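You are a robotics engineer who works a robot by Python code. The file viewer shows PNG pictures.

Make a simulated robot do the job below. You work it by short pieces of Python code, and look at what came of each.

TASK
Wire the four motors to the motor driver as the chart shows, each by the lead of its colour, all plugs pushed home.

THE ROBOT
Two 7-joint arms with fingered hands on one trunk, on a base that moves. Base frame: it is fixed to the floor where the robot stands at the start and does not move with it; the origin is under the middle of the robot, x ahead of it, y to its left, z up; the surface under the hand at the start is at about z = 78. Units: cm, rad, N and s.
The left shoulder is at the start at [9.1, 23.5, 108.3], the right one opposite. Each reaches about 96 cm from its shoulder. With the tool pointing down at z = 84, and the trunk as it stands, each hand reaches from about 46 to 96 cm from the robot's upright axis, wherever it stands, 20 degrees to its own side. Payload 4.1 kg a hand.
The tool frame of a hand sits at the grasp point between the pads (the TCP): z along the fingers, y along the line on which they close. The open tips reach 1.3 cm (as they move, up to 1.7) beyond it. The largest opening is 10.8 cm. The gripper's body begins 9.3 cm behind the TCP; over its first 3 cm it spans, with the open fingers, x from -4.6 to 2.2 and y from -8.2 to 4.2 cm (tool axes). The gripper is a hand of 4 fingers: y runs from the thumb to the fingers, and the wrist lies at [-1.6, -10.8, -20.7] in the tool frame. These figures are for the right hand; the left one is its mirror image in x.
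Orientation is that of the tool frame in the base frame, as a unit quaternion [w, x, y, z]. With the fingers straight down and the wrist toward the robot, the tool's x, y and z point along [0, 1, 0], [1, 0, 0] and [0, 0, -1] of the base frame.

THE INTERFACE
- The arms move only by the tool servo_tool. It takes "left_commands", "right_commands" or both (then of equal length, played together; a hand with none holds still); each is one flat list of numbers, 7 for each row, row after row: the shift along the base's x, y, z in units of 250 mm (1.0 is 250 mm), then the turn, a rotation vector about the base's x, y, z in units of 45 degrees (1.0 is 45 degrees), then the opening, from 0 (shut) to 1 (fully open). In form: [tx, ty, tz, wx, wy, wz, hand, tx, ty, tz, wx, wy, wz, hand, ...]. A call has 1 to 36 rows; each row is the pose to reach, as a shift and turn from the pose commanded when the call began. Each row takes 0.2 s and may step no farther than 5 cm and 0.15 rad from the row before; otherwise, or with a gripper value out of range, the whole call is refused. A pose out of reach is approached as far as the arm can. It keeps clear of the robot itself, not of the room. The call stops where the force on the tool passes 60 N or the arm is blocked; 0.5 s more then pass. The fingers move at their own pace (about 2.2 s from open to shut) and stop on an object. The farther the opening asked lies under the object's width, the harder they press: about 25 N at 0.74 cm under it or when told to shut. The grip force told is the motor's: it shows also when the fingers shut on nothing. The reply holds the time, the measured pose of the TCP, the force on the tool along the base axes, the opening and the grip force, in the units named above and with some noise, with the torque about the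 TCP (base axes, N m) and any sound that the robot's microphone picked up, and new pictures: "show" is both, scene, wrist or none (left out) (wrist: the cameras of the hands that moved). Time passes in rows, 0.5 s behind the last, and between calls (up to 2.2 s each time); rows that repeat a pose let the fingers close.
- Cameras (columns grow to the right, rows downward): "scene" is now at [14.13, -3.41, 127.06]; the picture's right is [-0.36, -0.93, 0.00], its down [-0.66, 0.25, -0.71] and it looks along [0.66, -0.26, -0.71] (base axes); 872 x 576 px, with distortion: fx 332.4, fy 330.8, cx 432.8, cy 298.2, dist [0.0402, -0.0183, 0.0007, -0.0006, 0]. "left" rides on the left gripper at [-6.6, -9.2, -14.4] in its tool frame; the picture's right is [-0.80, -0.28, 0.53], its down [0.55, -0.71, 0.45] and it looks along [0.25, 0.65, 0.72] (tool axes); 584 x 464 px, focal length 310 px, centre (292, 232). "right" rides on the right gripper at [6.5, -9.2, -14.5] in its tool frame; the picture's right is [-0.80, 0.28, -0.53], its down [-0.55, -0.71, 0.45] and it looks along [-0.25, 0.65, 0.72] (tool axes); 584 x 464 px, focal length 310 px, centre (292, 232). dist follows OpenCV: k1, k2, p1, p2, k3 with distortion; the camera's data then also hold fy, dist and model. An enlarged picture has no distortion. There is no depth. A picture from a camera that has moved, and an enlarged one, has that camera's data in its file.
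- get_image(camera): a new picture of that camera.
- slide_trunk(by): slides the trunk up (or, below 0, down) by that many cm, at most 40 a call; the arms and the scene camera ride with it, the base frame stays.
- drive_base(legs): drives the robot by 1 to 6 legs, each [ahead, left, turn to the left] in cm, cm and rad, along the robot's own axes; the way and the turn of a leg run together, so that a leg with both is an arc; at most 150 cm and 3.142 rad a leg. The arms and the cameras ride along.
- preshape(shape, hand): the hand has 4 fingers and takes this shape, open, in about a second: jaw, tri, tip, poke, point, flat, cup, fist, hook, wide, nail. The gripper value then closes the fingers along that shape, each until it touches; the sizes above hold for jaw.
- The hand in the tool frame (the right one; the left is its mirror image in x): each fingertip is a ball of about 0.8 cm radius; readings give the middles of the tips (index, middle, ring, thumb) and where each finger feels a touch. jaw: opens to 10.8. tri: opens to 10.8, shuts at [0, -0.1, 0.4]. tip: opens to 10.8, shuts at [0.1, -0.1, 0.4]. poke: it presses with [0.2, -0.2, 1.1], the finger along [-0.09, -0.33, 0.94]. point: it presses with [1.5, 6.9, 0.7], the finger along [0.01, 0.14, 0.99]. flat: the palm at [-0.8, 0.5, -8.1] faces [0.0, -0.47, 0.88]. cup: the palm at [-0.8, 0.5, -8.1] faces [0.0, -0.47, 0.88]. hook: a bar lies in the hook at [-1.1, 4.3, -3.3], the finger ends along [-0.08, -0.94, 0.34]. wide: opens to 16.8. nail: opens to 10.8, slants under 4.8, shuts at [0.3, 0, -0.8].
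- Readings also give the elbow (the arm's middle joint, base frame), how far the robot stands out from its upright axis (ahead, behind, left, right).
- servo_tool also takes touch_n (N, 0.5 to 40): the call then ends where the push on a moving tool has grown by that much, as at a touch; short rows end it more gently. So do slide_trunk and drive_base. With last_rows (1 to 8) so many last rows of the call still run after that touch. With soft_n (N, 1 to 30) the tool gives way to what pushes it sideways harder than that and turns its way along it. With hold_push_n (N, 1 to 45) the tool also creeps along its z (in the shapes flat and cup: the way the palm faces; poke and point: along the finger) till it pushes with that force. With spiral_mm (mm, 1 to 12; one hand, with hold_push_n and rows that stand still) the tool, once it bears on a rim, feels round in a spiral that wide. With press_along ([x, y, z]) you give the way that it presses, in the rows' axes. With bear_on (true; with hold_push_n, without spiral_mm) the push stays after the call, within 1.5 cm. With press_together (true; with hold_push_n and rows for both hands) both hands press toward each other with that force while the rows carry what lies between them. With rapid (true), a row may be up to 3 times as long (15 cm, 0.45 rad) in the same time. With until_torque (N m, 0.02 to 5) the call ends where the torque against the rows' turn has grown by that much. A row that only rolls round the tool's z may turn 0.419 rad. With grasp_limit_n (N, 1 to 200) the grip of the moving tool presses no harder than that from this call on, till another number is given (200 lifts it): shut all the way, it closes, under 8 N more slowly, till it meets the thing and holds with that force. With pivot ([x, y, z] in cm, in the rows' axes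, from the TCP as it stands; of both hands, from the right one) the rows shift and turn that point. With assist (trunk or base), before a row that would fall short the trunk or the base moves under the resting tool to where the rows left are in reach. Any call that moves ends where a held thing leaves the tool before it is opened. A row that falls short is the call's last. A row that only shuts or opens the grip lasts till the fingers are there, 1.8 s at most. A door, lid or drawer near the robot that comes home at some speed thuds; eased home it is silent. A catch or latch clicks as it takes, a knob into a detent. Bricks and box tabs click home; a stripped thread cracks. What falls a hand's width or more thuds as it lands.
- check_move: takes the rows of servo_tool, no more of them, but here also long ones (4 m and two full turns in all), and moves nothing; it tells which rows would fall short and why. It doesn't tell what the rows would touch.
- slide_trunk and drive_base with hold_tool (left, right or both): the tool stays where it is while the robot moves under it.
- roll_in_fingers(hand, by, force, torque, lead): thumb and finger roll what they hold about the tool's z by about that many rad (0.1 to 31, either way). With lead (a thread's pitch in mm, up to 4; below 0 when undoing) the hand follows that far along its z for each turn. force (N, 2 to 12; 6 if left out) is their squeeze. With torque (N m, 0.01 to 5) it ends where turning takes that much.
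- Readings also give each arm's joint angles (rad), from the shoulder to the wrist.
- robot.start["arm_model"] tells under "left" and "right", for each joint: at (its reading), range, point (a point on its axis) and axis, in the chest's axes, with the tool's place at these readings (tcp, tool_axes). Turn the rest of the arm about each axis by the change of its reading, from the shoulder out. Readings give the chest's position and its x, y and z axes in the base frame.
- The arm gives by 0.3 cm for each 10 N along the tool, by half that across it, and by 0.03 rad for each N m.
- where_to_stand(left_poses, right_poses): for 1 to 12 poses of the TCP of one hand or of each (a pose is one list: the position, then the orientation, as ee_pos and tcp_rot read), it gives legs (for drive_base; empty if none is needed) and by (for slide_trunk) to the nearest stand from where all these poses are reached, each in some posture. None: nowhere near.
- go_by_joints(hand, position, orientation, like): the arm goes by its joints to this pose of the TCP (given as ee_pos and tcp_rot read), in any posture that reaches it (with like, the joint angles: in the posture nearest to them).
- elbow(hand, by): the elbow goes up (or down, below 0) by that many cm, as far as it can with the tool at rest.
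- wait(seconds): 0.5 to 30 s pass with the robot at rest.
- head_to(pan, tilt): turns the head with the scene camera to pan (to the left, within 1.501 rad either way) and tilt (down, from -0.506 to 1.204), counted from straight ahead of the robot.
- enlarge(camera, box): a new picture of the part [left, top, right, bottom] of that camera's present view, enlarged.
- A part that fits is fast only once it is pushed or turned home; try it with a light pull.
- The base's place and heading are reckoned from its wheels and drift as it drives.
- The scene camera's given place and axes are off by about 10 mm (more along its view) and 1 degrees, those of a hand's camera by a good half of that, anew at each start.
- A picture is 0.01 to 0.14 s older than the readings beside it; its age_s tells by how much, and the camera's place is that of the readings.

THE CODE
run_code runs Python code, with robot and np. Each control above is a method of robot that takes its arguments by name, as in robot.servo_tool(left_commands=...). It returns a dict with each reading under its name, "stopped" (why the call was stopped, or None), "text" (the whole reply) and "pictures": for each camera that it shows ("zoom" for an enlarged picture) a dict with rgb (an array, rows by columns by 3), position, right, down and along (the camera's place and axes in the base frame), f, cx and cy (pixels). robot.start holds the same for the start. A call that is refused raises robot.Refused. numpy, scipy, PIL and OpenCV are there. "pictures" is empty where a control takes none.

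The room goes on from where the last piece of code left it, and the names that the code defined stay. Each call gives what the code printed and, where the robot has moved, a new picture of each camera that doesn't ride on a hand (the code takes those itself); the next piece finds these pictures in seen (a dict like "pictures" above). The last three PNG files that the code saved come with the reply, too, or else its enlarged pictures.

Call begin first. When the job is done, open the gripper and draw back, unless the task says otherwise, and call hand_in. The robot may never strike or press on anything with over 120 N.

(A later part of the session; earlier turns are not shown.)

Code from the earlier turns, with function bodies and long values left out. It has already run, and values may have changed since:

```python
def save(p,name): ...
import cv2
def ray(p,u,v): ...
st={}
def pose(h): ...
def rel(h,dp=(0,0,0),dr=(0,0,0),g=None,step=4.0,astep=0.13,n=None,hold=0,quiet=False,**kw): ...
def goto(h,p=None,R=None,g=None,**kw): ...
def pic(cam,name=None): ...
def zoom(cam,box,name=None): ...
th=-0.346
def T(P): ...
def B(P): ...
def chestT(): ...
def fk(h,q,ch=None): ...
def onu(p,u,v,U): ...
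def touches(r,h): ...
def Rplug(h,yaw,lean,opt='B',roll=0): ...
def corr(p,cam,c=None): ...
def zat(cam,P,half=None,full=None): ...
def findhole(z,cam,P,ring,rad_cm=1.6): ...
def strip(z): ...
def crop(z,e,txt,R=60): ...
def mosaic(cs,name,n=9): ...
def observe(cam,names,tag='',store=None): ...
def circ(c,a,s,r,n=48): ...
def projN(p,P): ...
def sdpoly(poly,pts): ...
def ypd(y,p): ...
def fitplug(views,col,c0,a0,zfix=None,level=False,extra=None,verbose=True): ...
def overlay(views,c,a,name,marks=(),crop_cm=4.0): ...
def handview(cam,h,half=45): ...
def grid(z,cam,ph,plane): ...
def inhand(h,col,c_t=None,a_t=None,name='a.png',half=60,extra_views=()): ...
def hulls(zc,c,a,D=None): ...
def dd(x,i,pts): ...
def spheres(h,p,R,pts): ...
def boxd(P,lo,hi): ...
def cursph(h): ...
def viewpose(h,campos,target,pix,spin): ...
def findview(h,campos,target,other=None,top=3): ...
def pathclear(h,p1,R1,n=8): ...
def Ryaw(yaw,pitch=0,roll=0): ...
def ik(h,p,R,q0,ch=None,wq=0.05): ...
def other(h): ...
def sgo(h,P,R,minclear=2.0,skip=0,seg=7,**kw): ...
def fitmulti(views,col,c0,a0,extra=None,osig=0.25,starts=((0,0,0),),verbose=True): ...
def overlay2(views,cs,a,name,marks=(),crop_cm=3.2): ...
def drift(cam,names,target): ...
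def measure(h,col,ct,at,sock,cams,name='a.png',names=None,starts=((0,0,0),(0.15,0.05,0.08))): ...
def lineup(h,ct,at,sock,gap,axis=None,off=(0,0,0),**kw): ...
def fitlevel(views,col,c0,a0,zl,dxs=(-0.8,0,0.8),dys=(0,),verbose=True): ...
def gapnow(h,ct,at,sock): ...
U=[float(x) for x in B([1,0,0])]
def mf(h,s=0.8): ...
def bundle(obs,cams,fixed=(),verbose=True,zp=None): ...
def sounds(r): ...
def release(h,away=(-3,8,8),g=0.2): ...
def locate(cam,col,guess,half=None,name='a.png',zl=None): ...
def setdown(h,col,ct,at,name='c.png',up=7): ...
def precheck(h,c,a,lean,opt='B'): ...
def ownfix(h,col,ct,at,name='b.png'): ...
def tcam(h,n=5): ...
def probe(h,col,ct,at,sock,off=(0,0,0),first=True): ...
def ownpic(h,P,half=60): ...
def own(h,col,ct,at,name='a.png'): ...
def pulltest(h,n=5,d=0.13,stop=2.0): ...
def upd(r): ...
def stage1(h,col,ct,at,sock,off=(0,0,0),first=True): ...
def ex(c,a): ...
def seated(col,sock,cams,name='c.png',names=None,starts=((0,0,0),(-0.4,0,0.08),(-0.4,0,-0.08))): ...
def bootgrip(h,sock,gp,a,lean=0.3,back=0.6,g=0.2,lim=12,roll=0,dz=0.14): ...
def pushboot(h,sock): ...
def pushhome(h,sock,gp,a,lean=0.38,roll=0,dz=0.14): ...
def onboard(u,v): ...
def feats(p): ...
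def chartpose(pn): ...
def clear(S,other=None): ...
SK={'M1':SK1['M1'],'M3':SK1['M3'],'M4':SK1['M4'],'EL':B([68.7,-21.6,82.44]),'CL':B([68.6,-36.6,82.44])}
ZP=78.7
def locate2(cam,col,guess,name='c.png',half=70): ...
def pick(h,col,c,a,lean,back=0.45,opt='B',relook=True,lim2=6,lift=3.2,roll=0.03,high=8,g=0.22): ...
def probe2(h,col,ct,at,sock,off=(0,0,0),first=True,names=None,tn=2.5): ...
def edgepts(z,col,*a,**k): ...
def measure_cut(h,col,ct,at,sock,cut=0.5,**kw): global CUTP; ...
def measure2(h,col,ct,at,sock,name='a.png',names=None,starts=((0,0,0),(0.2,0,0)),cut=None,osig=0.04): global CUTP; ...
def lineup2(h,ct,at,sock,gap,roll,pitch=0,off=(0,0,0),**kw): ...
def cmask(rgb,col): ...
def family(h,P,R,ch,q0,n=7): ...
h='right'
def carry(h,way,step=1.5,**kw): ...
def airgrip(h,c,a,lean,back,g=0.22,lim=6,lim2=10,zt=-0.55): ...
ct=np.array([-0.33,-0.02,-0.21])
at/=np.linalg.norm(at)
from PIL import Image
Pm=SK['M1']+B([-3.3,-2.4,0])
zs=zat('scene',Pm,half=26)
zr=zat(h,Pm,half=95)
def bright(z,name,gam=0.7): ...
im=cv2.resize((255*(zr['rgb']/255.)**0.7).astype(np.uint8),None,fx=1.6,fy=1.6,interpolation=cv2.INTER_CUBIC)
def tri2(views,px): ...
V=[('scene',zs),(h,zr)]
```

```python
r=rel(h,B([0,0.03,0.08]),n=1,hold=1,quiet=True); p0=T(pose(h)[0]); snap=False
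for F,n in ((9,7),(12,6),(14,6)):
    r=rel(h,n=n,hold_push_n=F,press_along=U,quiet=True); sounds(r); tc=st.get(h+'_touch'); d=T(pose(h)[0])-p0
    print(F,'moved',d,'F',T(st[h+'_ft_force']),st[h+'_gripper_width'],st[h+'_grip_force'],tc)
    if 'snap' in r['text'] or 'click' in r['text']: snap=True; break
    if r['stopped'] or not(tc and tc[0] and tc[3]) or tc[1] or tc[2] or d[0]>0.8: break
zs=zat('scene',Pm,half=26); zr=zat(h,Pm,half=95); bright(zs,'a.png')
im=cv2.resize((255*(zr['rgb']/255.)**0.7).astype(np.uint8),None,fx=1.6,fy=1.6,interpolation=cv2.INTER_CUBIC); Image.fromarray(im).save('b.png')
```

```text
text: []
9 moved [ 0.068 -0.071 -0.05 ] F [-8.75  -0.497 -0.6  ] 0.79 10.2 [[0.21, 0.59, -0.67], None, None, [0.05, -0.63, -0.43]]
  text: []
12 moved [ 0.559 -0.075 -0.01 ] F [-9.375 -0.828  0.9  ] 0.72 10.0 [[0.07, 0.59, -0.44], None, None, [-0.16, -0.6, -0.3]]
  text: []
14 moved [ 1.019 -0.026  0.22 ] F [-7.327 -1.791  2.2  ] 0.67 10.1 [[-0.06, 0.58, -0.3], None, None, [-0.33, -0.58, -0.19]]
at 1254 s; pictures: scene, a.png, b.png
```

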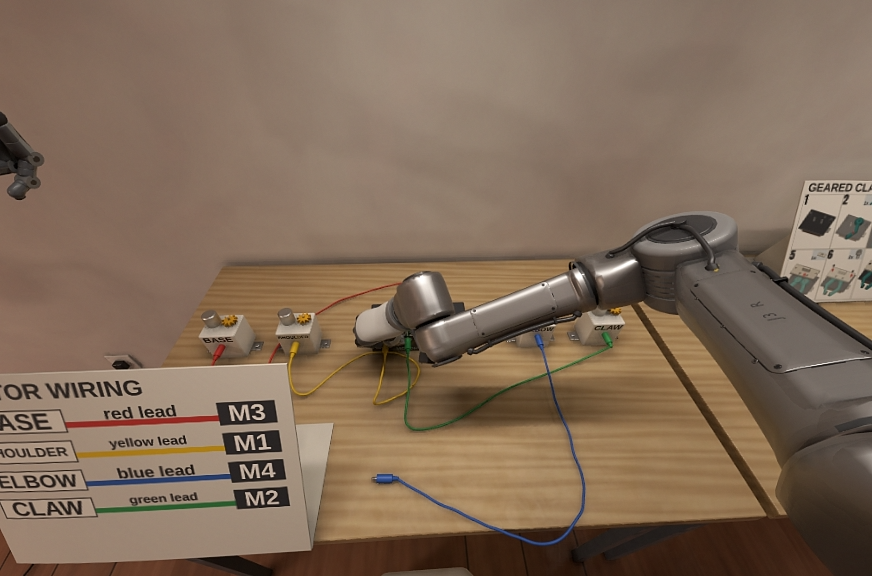

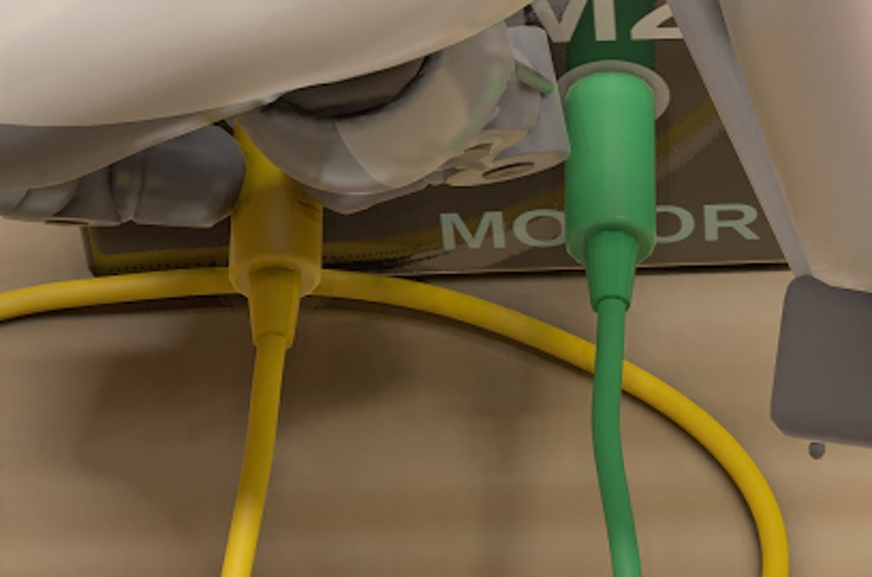

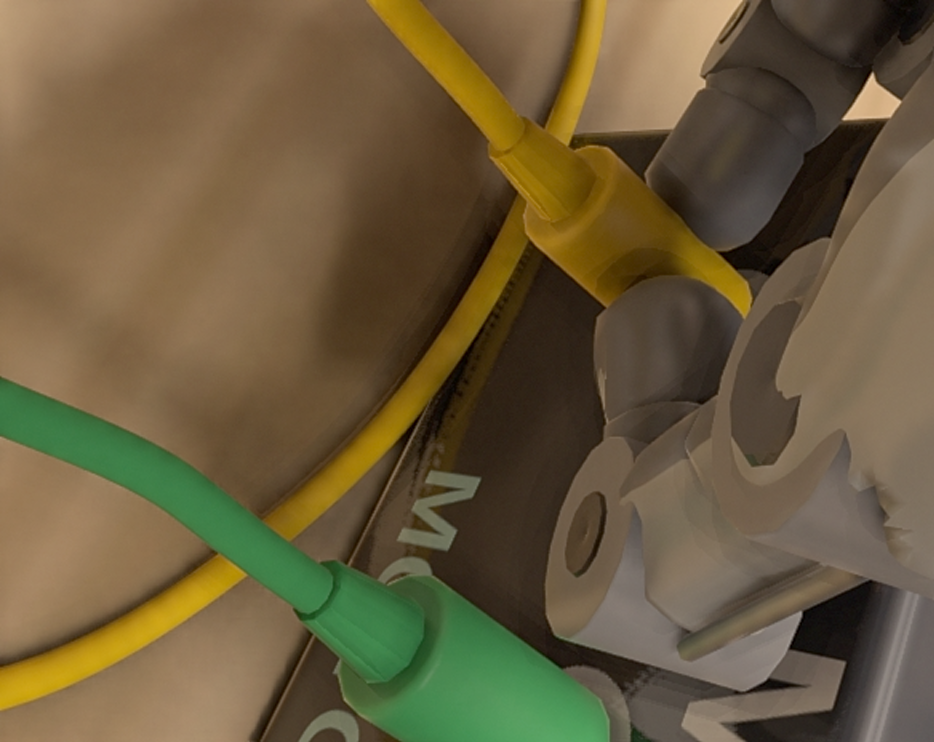

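```python
r=rel(h,B([-0.3,0,0]),n=1,hold=1,quiet=True)
r=rel(h,B([0,0.1,0]),g=0.13,n=7,quiet=True); touches(r,h); sounds(r); print(st[h+'_gripper_width'],T(st[h+'_ft_force']))
r=rel(h,B([-1.2,0.4,4.0]),step=0.5,touch_n=4,quiet=True); touches(r,h); sounds(r); print(r['stopped'])
r=goto(h,B([62.5,12.5,87]),Rplug(h,0,0.15),step=1,quiet=True,hold=3)
gp,a=seated('yellow','M1',['right','scene'],names=['M3','M4'])
```

```text
text: []
1.29 [ 0.086  0.35  -0.5  ]
  text: []
None
right  []
scene  []
plug [66.283 11.627 82.482] yaw 0.044 pitch -0.038 score [24. 20.] offs [-0.22  0.11]
M1 gap [1.2  1.27] axis [ 0.998  0.044 -0.038]
at 1261 s; pictures: scene, c.png
```

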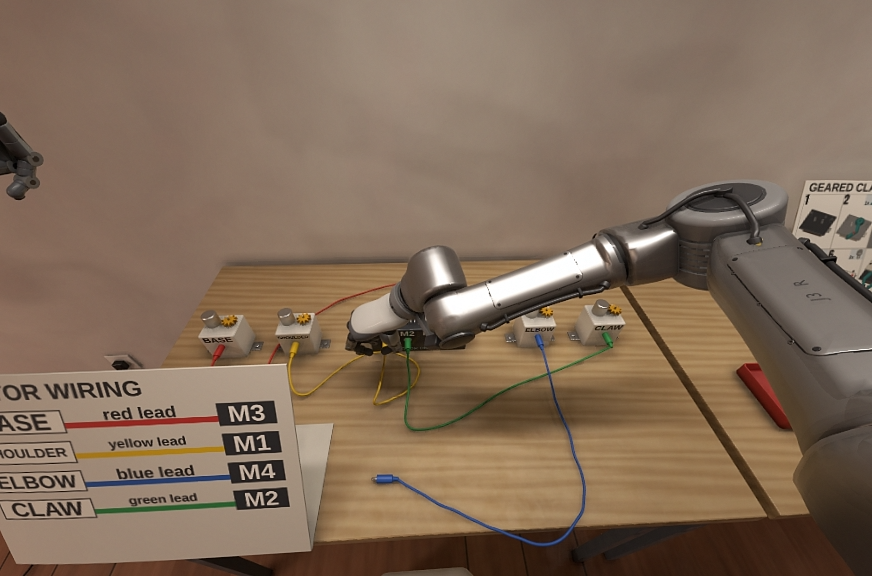

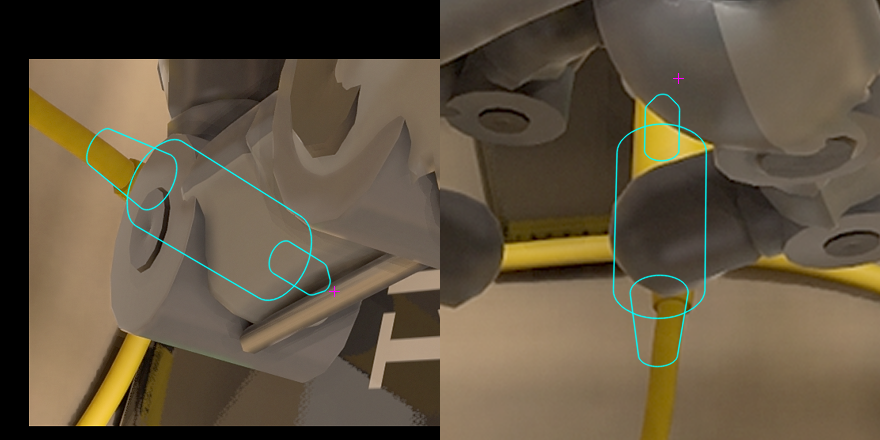

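```python
r=goto(h,B([65.5,7.5,91]),Rplug(h,0,0.1),step=1,quiet=True,hold=3)
gp,a=seated('yellow','M1',['right','scene'],names=['M3','M4'])
```

```text
right  ['M3']
scene  ['M3', 'M4']
plug [67.197 11.689 82.303] yaw 0.018 pitch 0.055 score [64. 45.] offs [ 0.03 -0.05]
M1 gap [0.28 0.24] axis [0.998 0.018 0.055]
at 1263 s; pictures: scene, c.png
```

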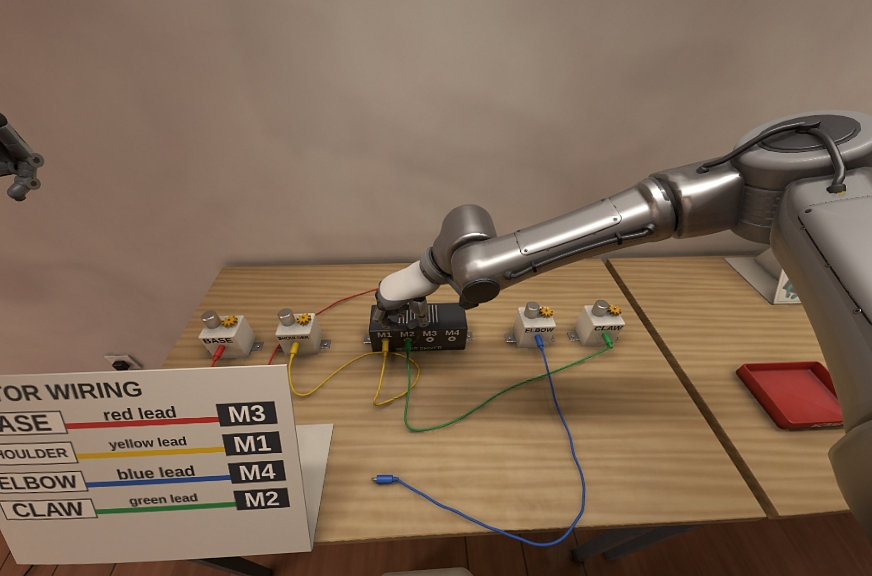

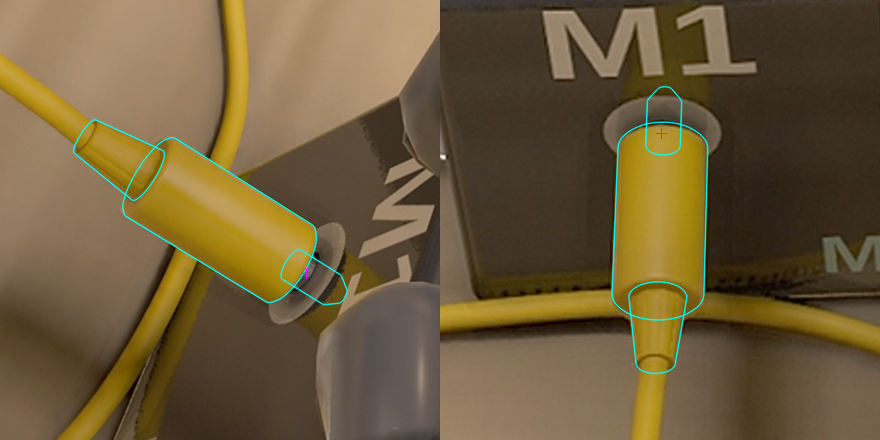

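```python
ok=bootgrip(h,'M1',gp-0.02,a,lean=0.38,roll=-0.22,g=0.15,dz=0.2)
if ok:
    p_,R_=pose(h); save(ownpic(h,p_+R_@[0,-1,-.7],half=90),'a.png')
    print('snap',pushboot(h,'M1'))
```

```text
place error [-0.072  0.131  0.001]
right: p=[ 65.81 -11.35  81.7 ] q=[ 0.167  0.149  0.964 -0.142] F=[-2.6  1.1  0.9] T=[-0.03 -0.04 -0.01] w=0.02 gf=12.1
  > right_touch: [[0.25, 0.39, -0.84], -, -, [0.16, -0.3, -0.85]]
[[0.33, 0.83, -0.74], [-0.89, -0.16, -6.24], [-2.73, -0.5, -7.11], [0.13, -0.85, -0.92]]
pinch [ 0.205  0.045 -0.845] rel socket [-3.516  0.126 -0.006]
  text: []
8 moved [0.151 0.023 0.05 ] F [-7.96   0.851  0.2  ] 0.02 11.6 [[0.21, 0.41, -0.81], None, None, [0.09, -0.27, -0.76]]
  text: ['heard: snap']
14 moved [ 0.35   0.031 -0.08 ] F [-13.071   0.284   0.5  ] 0.02 12.1 [[0.23, 0.44, -0.71], None, None, [0.08, -0.4, -0.78]]
  text: []
14 moved [ 0.376  0.019 -0.05 ] F [-13.692   1.123   0.   ] 0.02 11.8 [[0.23, 0.34, -0.82], None, None, [0.0, -0.31, -0.75]]
snap True
at 1277 s; pictures: scene, a.png
```

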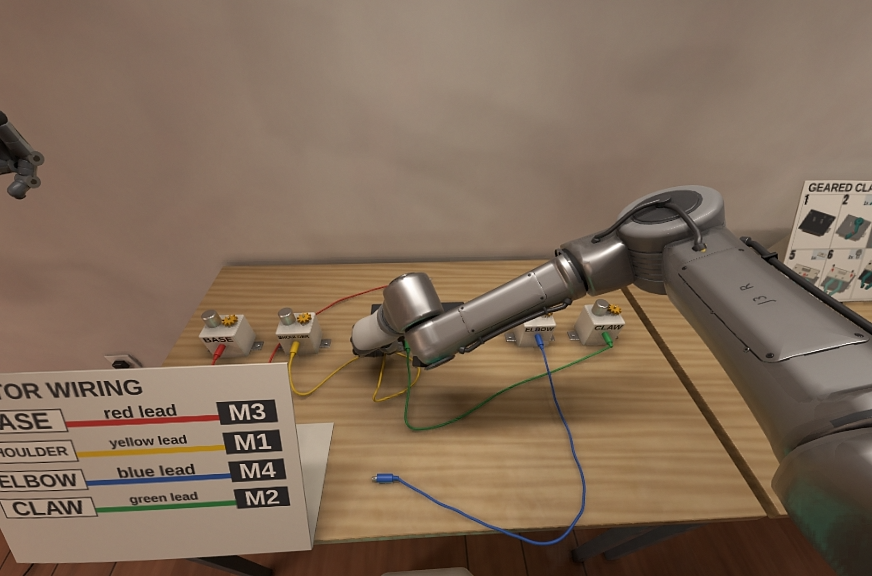

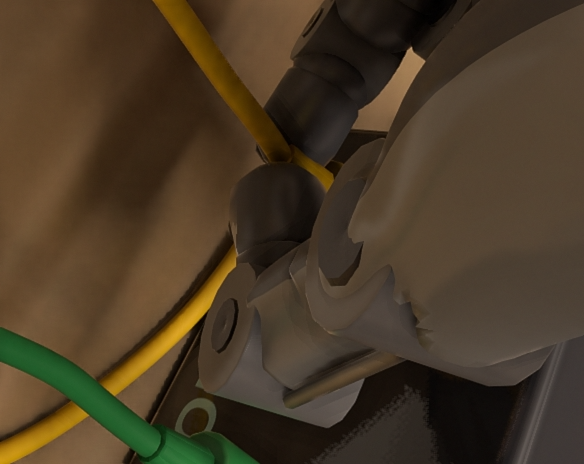

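```python
r=rel(h,B([-0.3,0,0]),n=1,hold=1,quiet=True); sounds(r)
r=rel(h,g=0.15,n=6,quiet=True); touches(r,h)
r=rel(h,B([-1.2,0.8,5]),step=0.7,touch_n=4,quiet=True); touches(r,h); print(r['stopped'])
r=goto(h,B([65.5,5.5,92]),Rplug(h,0,0.1),step=1,quiet=True,hold=3)
SK['M2']=0.5*(SK['M1']+SK['M3'])
gp,a=seated('yellow','M1',['right','scene'],names=['M3','M4'],name='a.png')
gp,a=seated('green','M2',['scene'],names=['M3','M4'],name='b.png')
```

```text
text: []
None
right  ['M3']
scene  ['M3', 'M4']
plug [67.52  11.674 82.37 ] yaw 0.016 pitch -0.000 score [51. 38.] offs [ 0.01 -0.03]
M1 gap [-0.04 -0.07] axis [ 1.     0.016 -0.   ]
scene  ['M3', 'M4']
plug [67.521  6.874 82.359] yaw 0.007 pitch 0.025 score [201.] offs []
M2 gap [-0.03] axis [1.    0.007 0.025]
at 1285 s; pictures: scene, a.png, b.png
```

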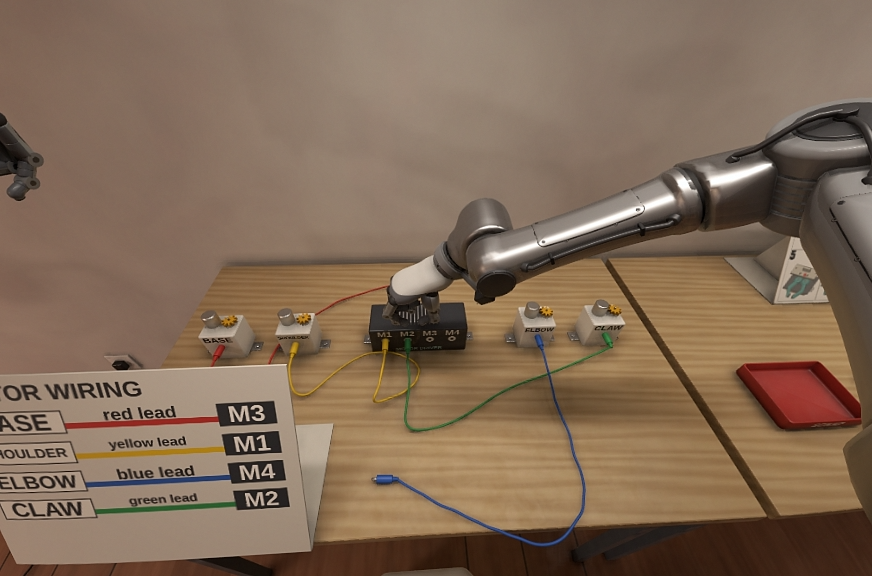

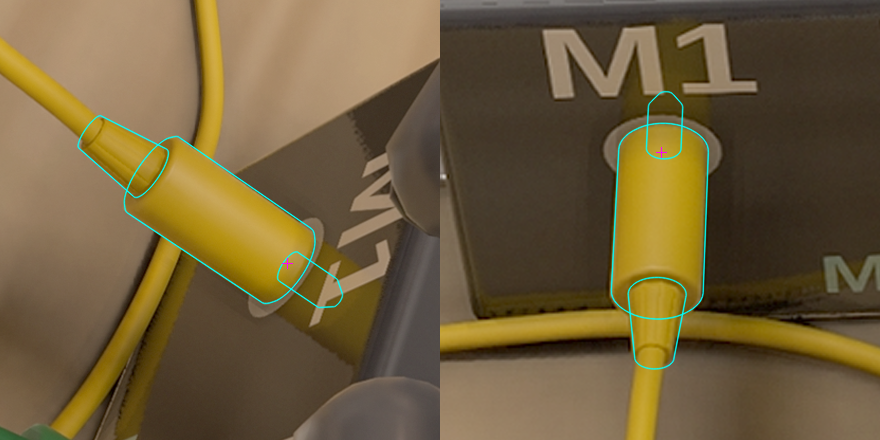

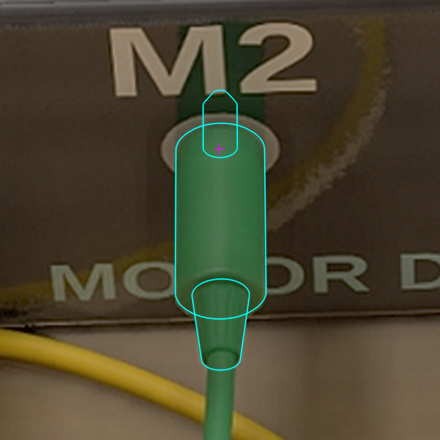

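```python
del SK['M2']
r=sgo(h,B([72,-2,99]),Rplug(h,-0.6,0.0),skip=3); print(r is not None)
r=sgo(h,B([82,-8,98]),Rplug(h,-1.5,0.0)); print(r is not None)
upd(robot.wait(seconds=0.5))
cr,ar=locate2(h,'red',B([92.3,2.8,ZP]),name='c.png',half=70)
print(precheck(h,cr,ar,0.0),T(st['right_elbow']))
```

```text
True
True
plug [92.424  3.078 78.7  ] yaw -1.573
every row is in reach margin 0.67 [-0.8  0.7  0.7  2.1  3.1  6.6  5.2 11.   4.6  6.5  9.4 12.8 16.7 17.6 30.  34.1]
True [ 51.867 -38.076 125.95 ]
at 1292 s; pictures: scene, c.png
```

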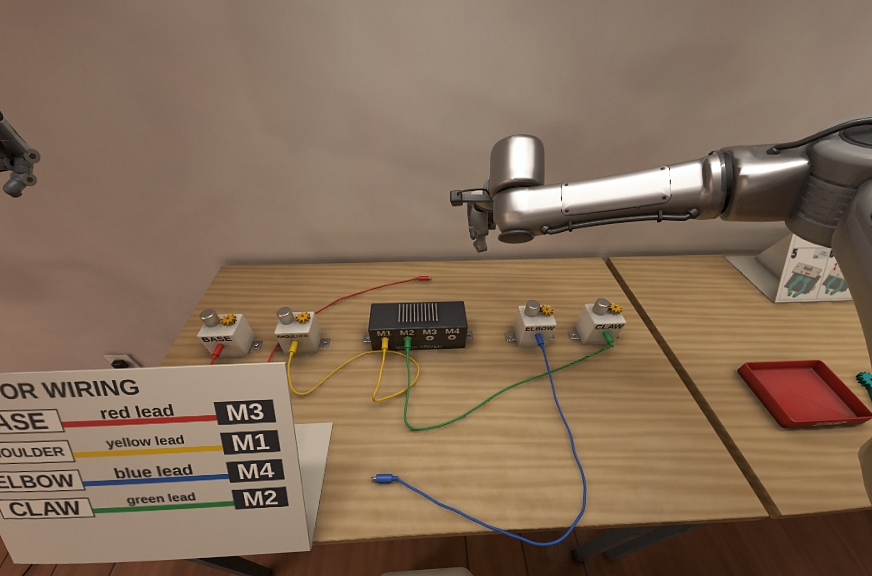

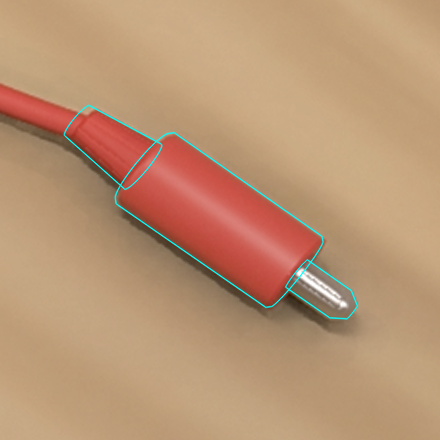

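```python
cr=B([92.38,2.9,ZP])
Rp=Rplug(h,np.arctan2(ar[1],ar[0])-th,0.0)
r=sgo(h,cr+[0,0,11],Rp)
if r is not None:
    print(T(st['right_elbow']))
    ok=pick(h,'red',cr,ar,0.0,back=0.35,lim2=10,high=8,relook=False); print(ok)
```

```text
[ 57.223 -22.178 118.3  ]
  > right_touch: [[0.5, 1.72, 0.1], -, -, [0.51, -1.68, -0.04]]
[92.373  3.101 78.17 ] [92.406  3.05  78.6  ]
right: p=[ 87.98 -28.41  78.14] q=[0.014 0.818 0.575 0.012] F=[ 1.1 -1.   4.2] T=[ 0.04 -0.04 -0.03] w=0.99 gf=4.9
  > right_touch: [[0.46, 0.77, -0.45], -, -, [0.23, -0.61, -0.71]]
  > right_touch: [[0.27, 0.73, -0.74], -, -, [0.22, -0.58, -0.81]]
right: p=[ 87.84 -28.5   81.06] q=[0.014 0.818 0.576 0.01 ] F=[ 0.4 -0.3  0. ] T=[0.   0.04 0.02] w=0.78 gf=10.1
  > right_touch: [[0.32, 0.62, -0.73], -, -, [0.22, -0.61, -0.83]]
True
at 1308 s; pictures: scene, b.png
```

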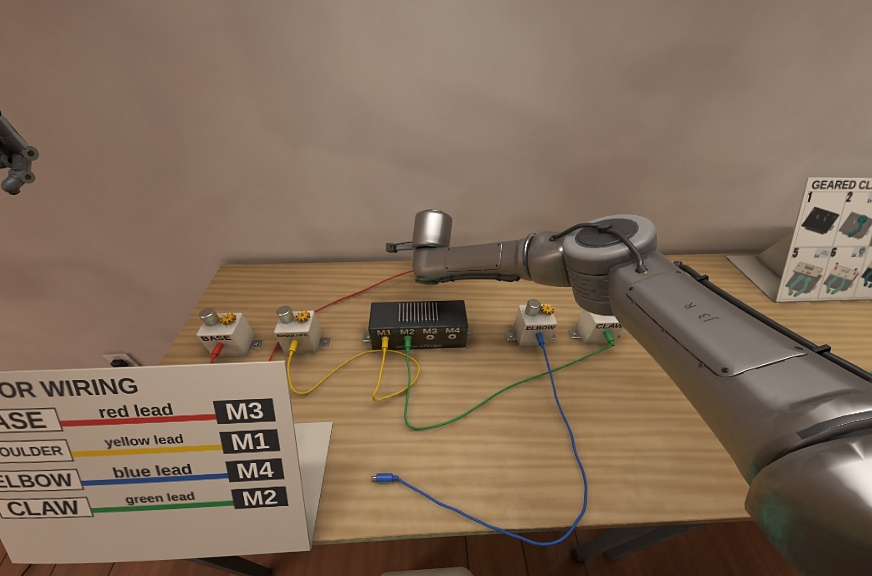

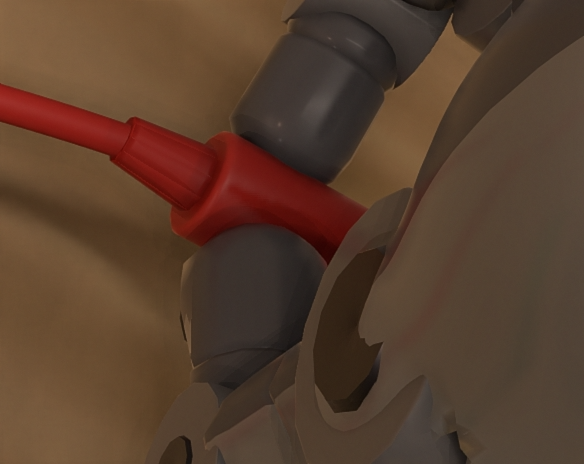

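```python
carry(h,[([89,8,92],Rplug(h,-1.6,0))],skip=3,minclear=0.5)
carry(h,[([85,15,103],Rplug(h,-1.6,0)),([78,21,113],Rplug(h,-1.55,0))])
save(pic('left'),'b.png'); save(pic('right'),'c.png')
```

```text
[89.1  7.9 92. ] F [-0.3  0.2  0.4] 9.8 0.77 [[0.27, 0.59, -0.77], None, None, [0.21, -0.61, -0.8]] elbow [ 57. -20. 120.]
[ 85.2  15.  103.1] F [ 0.9 -0.4 -0.8] 9.6 0.77 [[0.34, 0.61, -0.7], None, None, [0.16, -0.64, -0.76]] elbow [ 57. -16. 127.]
[ 78.2  20.9 113. ] F [ 0.8 -0.5 -0.1] 9.7 0.77 [[0.29, 0.66, -0.74], None, None, [0.19, -0.55, -0.66]] elbow [ 56. -13. 133.]
at 1317 s; pictures: scene, b.png, c.png
```

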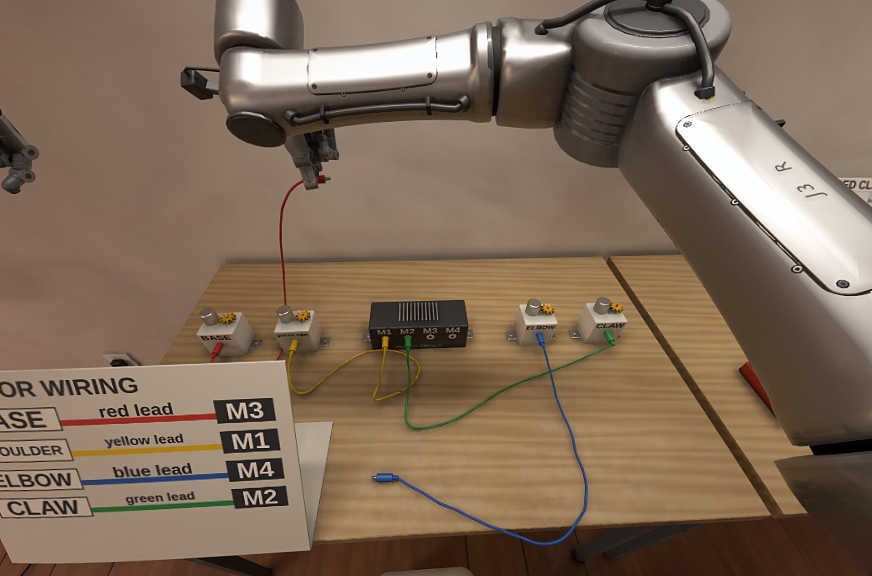

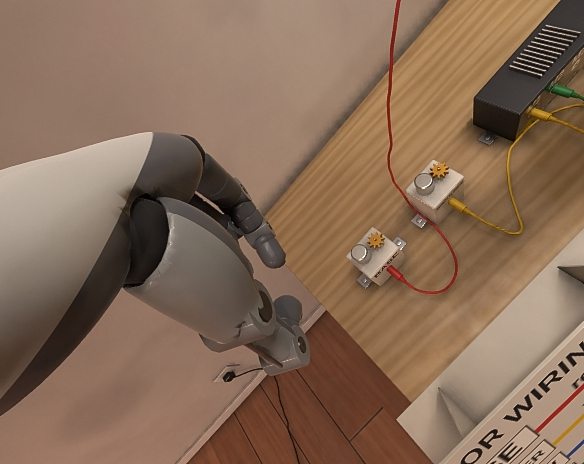

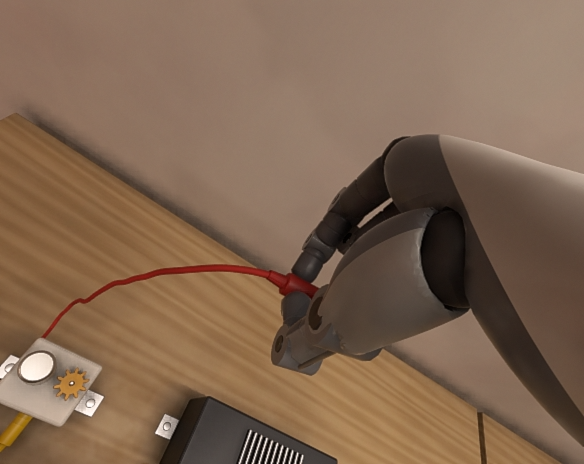

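```python
carry(h,[([73,28,118],Rplug(h,-1.5,0)),([65,28,120],Rplug(h,-1.4,0))],minclear=4)
save(pic('left'),'b.png'); save(pic('right'),'c.png'); print(st['right_joint angles'])
```

```text
[ 73.1  27.9 118. ] F [ 0.4  0.  -1.4] 9.5 0.77 [[0.28, 0.57, -0.64], None, None, [0.18, -0.58, -0.7]] elbow [ 53.  -8. 135.]
[ 65.2  27.9 120. ] F [-0.3 -0.3 -0.6] 10.0 0.77 [[0.38, 0.57, -0.69], None, None, [0.25, -0.7, -0.74]] elbow [ 53. -10. 138.]
[2.0, 0.29, -1.279, 1.639, 1.323, -1.534, 1.637]
at 1322 s; pictures: scene, b.png, c.png
```

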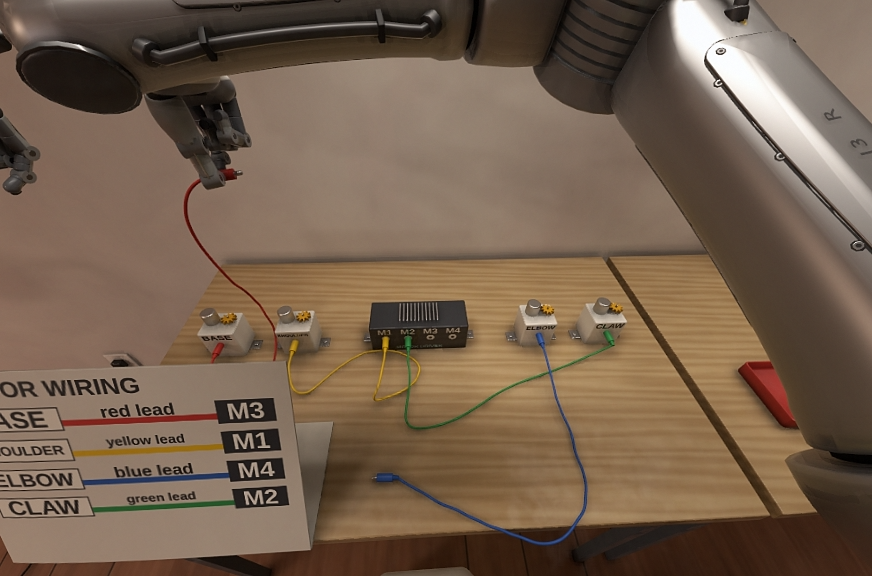

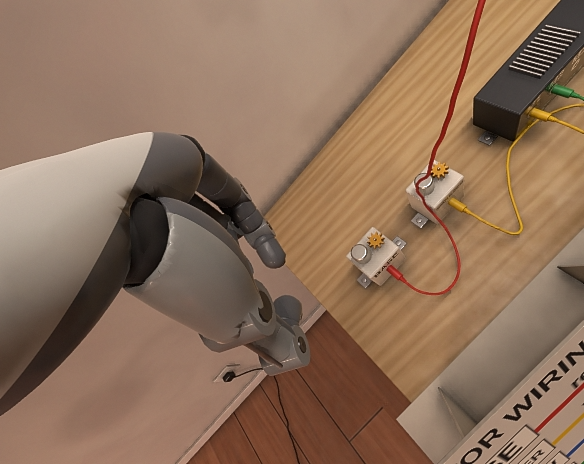

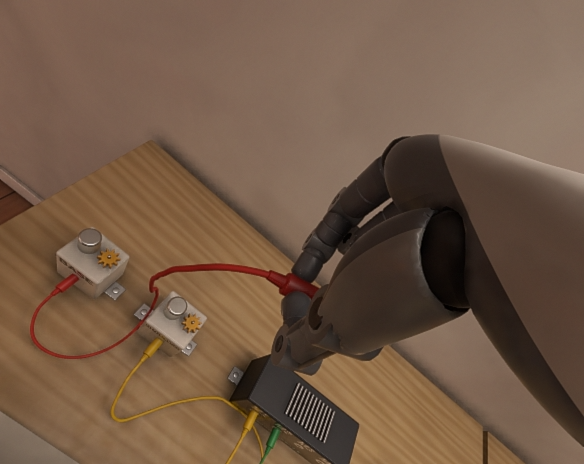

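```python
carry(h,[([57,24,120],Rplug(h,-1.3,0)),([55,14,117],Rplug(h,-1.2,0))],minclear=4)
save(pic('left'),'b.png'); save(pic('right'),'c.png'); print(st['right_joint angles'])
```

```text
[ 57.1  24.  120.1] F [ 0.9  0.8 -0.4] 9.6 0.76 [[0.29, 0.6, -0.7], None, None, [0.21, -0.55, -0.74]] elbow [ 53. -14. 140.]
[ 54.8  13.9 117.1] F [0.1 0.  0.4] 10.4 0.76 [[0.25, 0.65, -0.69], None, None, [0.24, -0.64, -0.71]] elbow [ 54. -25. 138.]
[1.876, 0.651, -1.206, 2.325, 1.321, -1.543, 1.759]
at 1329 s; pictures: scene, b.png, c.png
```

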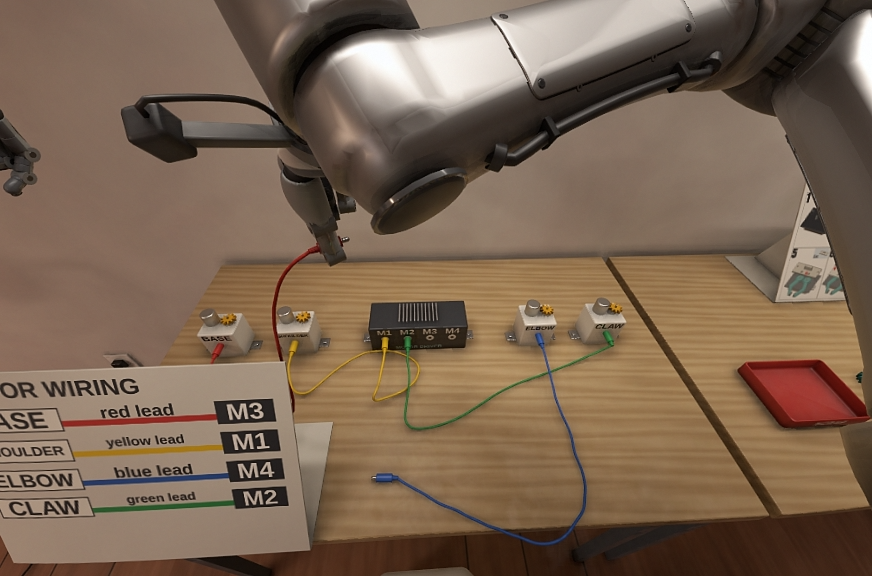

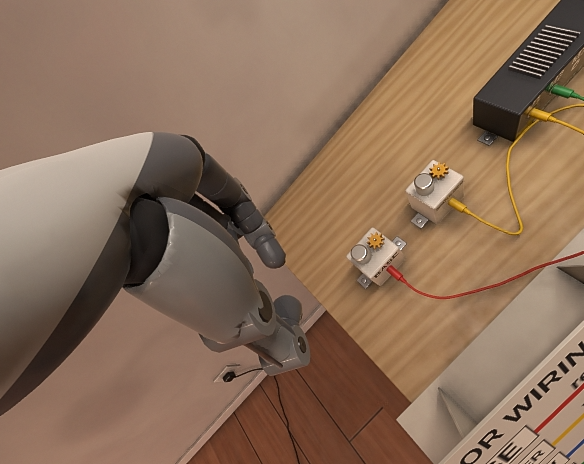

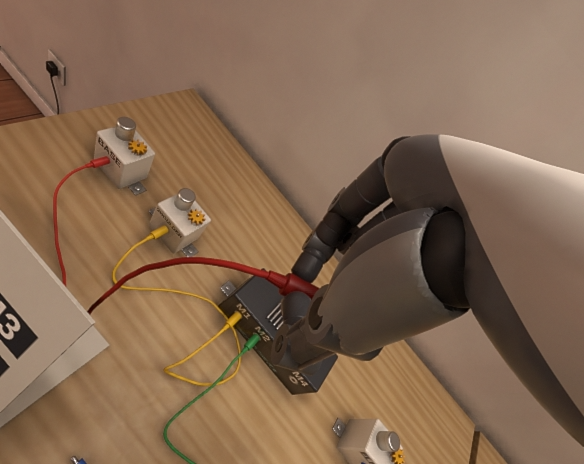

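```python
carry(h,[([59,6,107],Rplug(h,-1.15,0)),([60,1,97],Rplug(h,-0.9,0)),([59,-1,89],Rplug(h,-0.55,0))],minclear=2)
save(pic('left'),'b.png'); save(pic('right'),'c.png'); print(st['right_joint angles'])
```

```text
[ 59.    6.1 107.1] F [-0.  -0.2  0.2] 10.0 0.76 [[0.35, 0.55, -0.72], None, None, [0.19, -0.57, -0.76]] elbow [ 53. -34. 129.]
[59.9  1.  97.1] F [ 0.4 -0.3  0.5] 10.3 0.7 [[0.23, 0.72, -0.68], None, None, [0.12, -0.6, -0.66]] elbow [ 50. -41. 121.]
[59.  -0.9 89. ] F [ 0.7 -0.5 -0.3] 10.2 0.71 [[0.3, 0.71, -0.7], None, None, [0.14, -0.64, -0.65]] elbow [ 48. -44. 118.]
[1.225, 1.018, -1.606, 2.34, 0.66, -0.785, 0.901]
at 1336 s; pictures: scene, b.png, c.png
```

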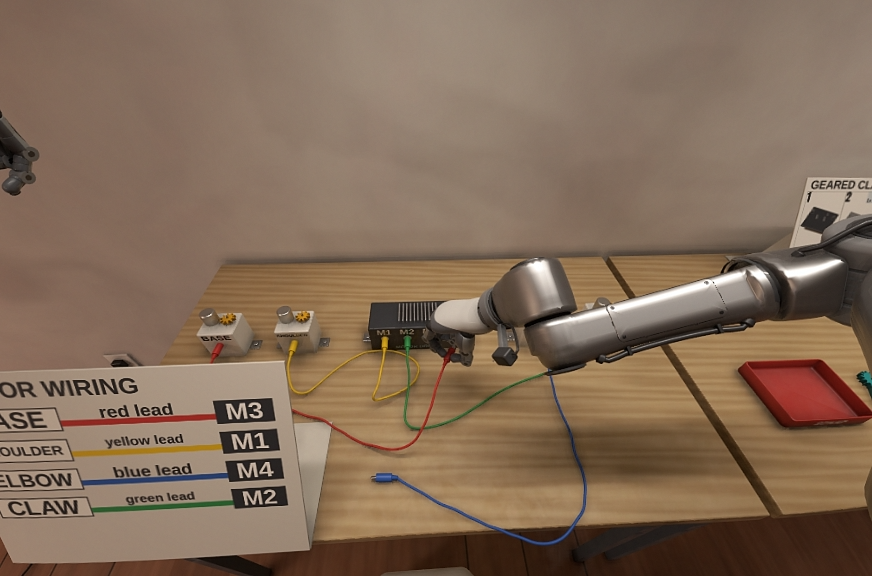

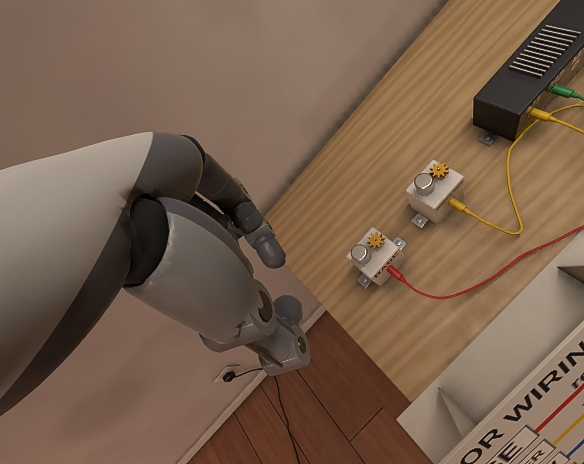

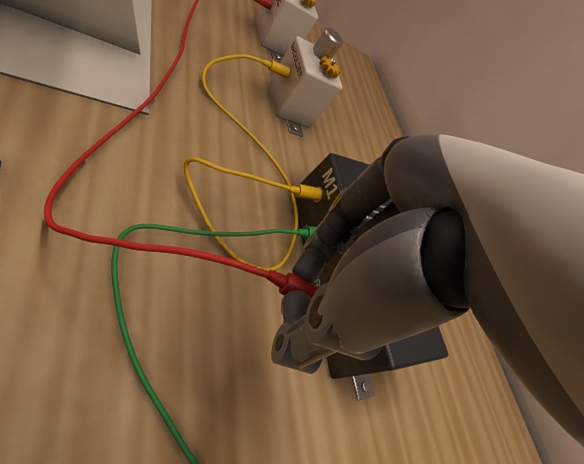

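```python
carry(h,[([59.5,-2,83],Rplug(h,-0.25,0))],minclear=0.5)
ct,at=own(h,'red',np.array([-0.3,0.03,-0.5]),np.array([-1.,0,0]),name='a.png')
c,a=setdown(h,'red',ct,at)
r=rel(h,B([2.5,-1,1]),quiet=True,hold=3)
VV=[(h,zat(h,c,half=70)),('scene',zat('scene',c))]
cs,a3=fitmulti(VV,'red',c,a,starts=((0,0,0),(0,0,-0.2)),osig=0.06); overlay2(VV,cs,a3,'c.png')
```

```text
[59.2 -2.  83. ] F [-0.4  0.3 -1.1] 10.4 0.7 [[0.2, 0.7, -0.69], None, None, [0.13, -0.52, -0.65]] elbow [ 49. -43. 119.]
own view: c [-0.1    0.068 -0.282] a [-0.996 -0.01  -0.088]
[59.369 -2.036 78.14 ] False
plug [59.207 -2.708 78.699] yaw -0.188 pitch -0.000 score [248.] offs []
plug [59.459 -2.529 78.319] yaw -0.190 pitch -0.006 score [217. 186.] offs [ 0.15 -0.04]
at 1347 s; pictures: scene, a.png, c.png
```

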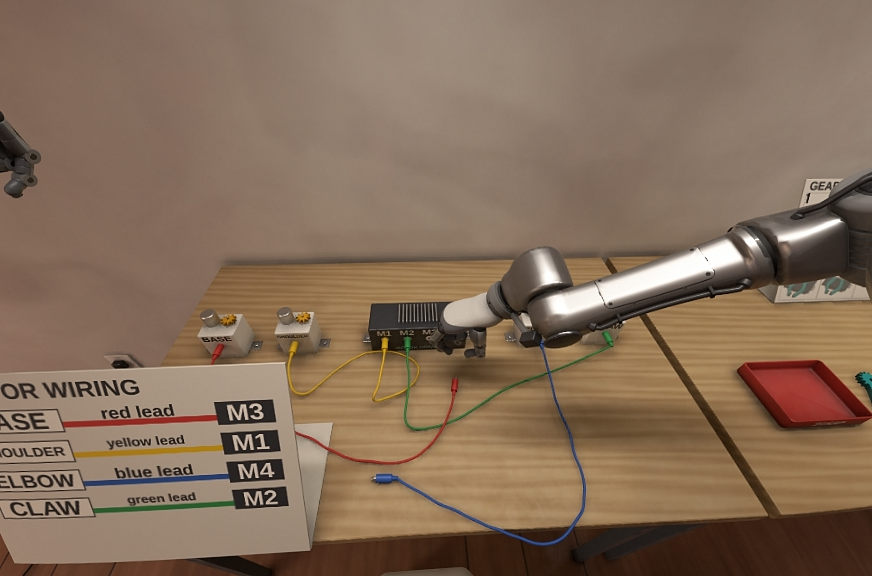

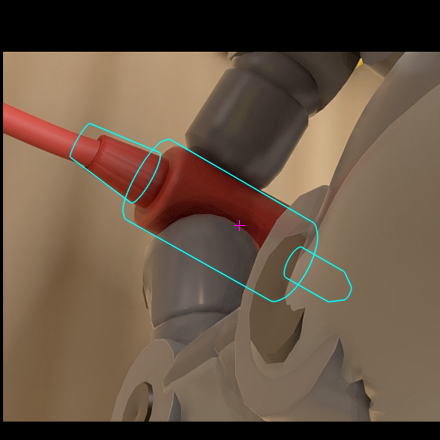

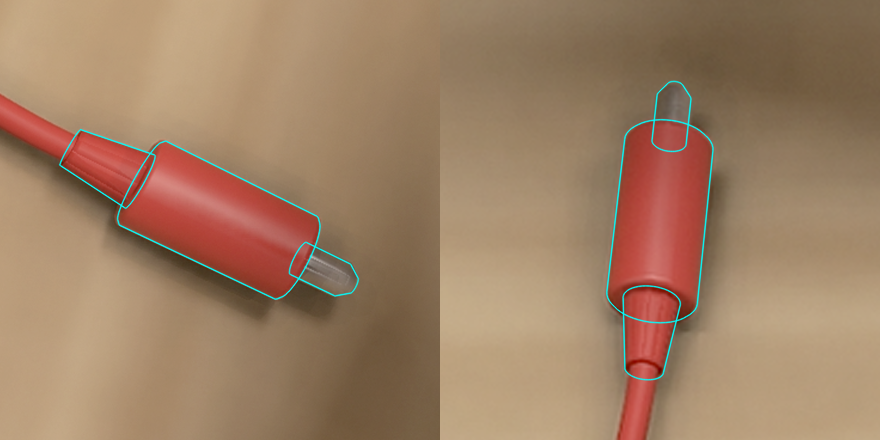

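```python
print(precheck(h,c,a,0.27))
ok=pick(h,'red',c,a,0.27,back=0.8,lim2=10,high=6,relook=False); print(ok)
```

```text
every row is in reach margin 0.36 [-0.9  0.6  0.6  2.2  5.6  8.5 12.1 18.4 10.4 14.5 17.7 21.  23.6 23.3 29.4 34. ]
True
  > right_touch: [[0.46, 1.55, 0.08], -, -, [0.46, -1.62, 0.03]]
[58.833 -2.644 78.25 ] [58.838 -2.614 78.6  ]
right: p=[ 54.41 -22.41  78.29] q=[ 0.131  0.266  0.955 -0.024] F=[0.6 0.1 3.5] T=[ 0.02  0.03 -0.04] w=0.81 gf=5.0
  > right_touch: [[0.39, 0.76, -0.58], -, -, [0.25, -0.46, -0.59]]
  > right_touch: [[0.26, 0.71, -0.59], -, -, [0.12, -0.45, -0.71]]
right: p=[ 54.57 -22.39  81.18] q=[ 0.131  0.266  0.955 -0.025] F=[-0.4 -0.4 -0.7] T=[ 0.    0.   -0.05] w=0.76 gf=4.5
  > right_touch: [[0.33, 0.73, -0.62], -, -, [0.24, -0.64, -0.65]]
True
at 1358 s; pictures: scene, b.png
```

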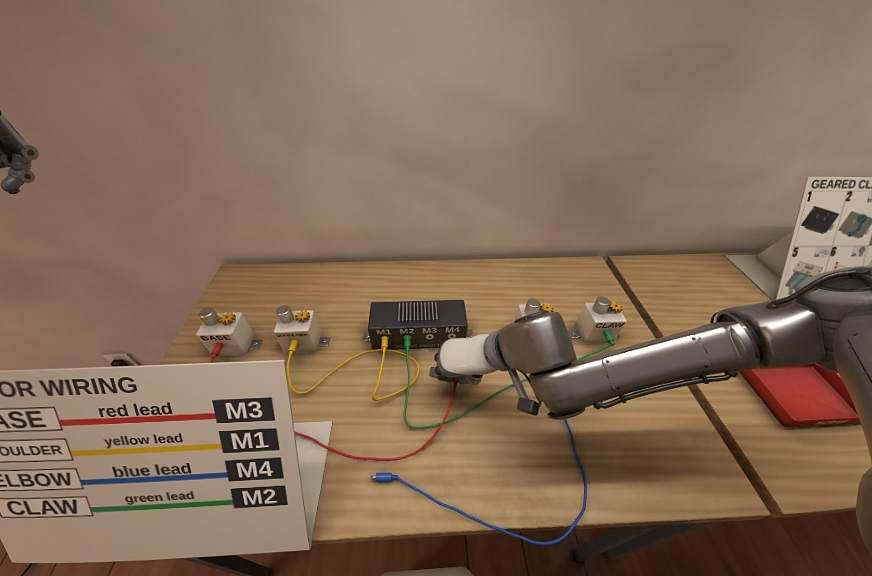

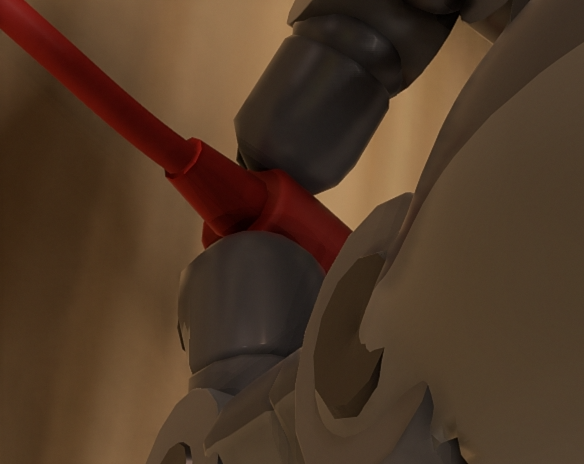

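```python
ct=np.array([-0.7,0.05,-0.3]); at=np.array([-0.96,0,0.27])
c,a=setdown(h,'red',ct,at,up=5)
r=rel(h,B([2.5,-1,2]),quiet=True,hold=3)
c,a=locate2(h,'red',c,name='a.png'); c2,a2=locate2('scene','red',c,name='c.png',half=40)
```

```text
[58.951 -2.676 78.22 ] True
plug [59.337 -2.759 78.7  ] yaw -0.194 pitch -0.000 score [256.] offs []
plug [59.279 -2.967 78.7  ] yaw -0.192
plug [59.279 -2.916 78.7  ] yaw -0.194
at 1366 s; pictures: scene, a.png, c.png
```

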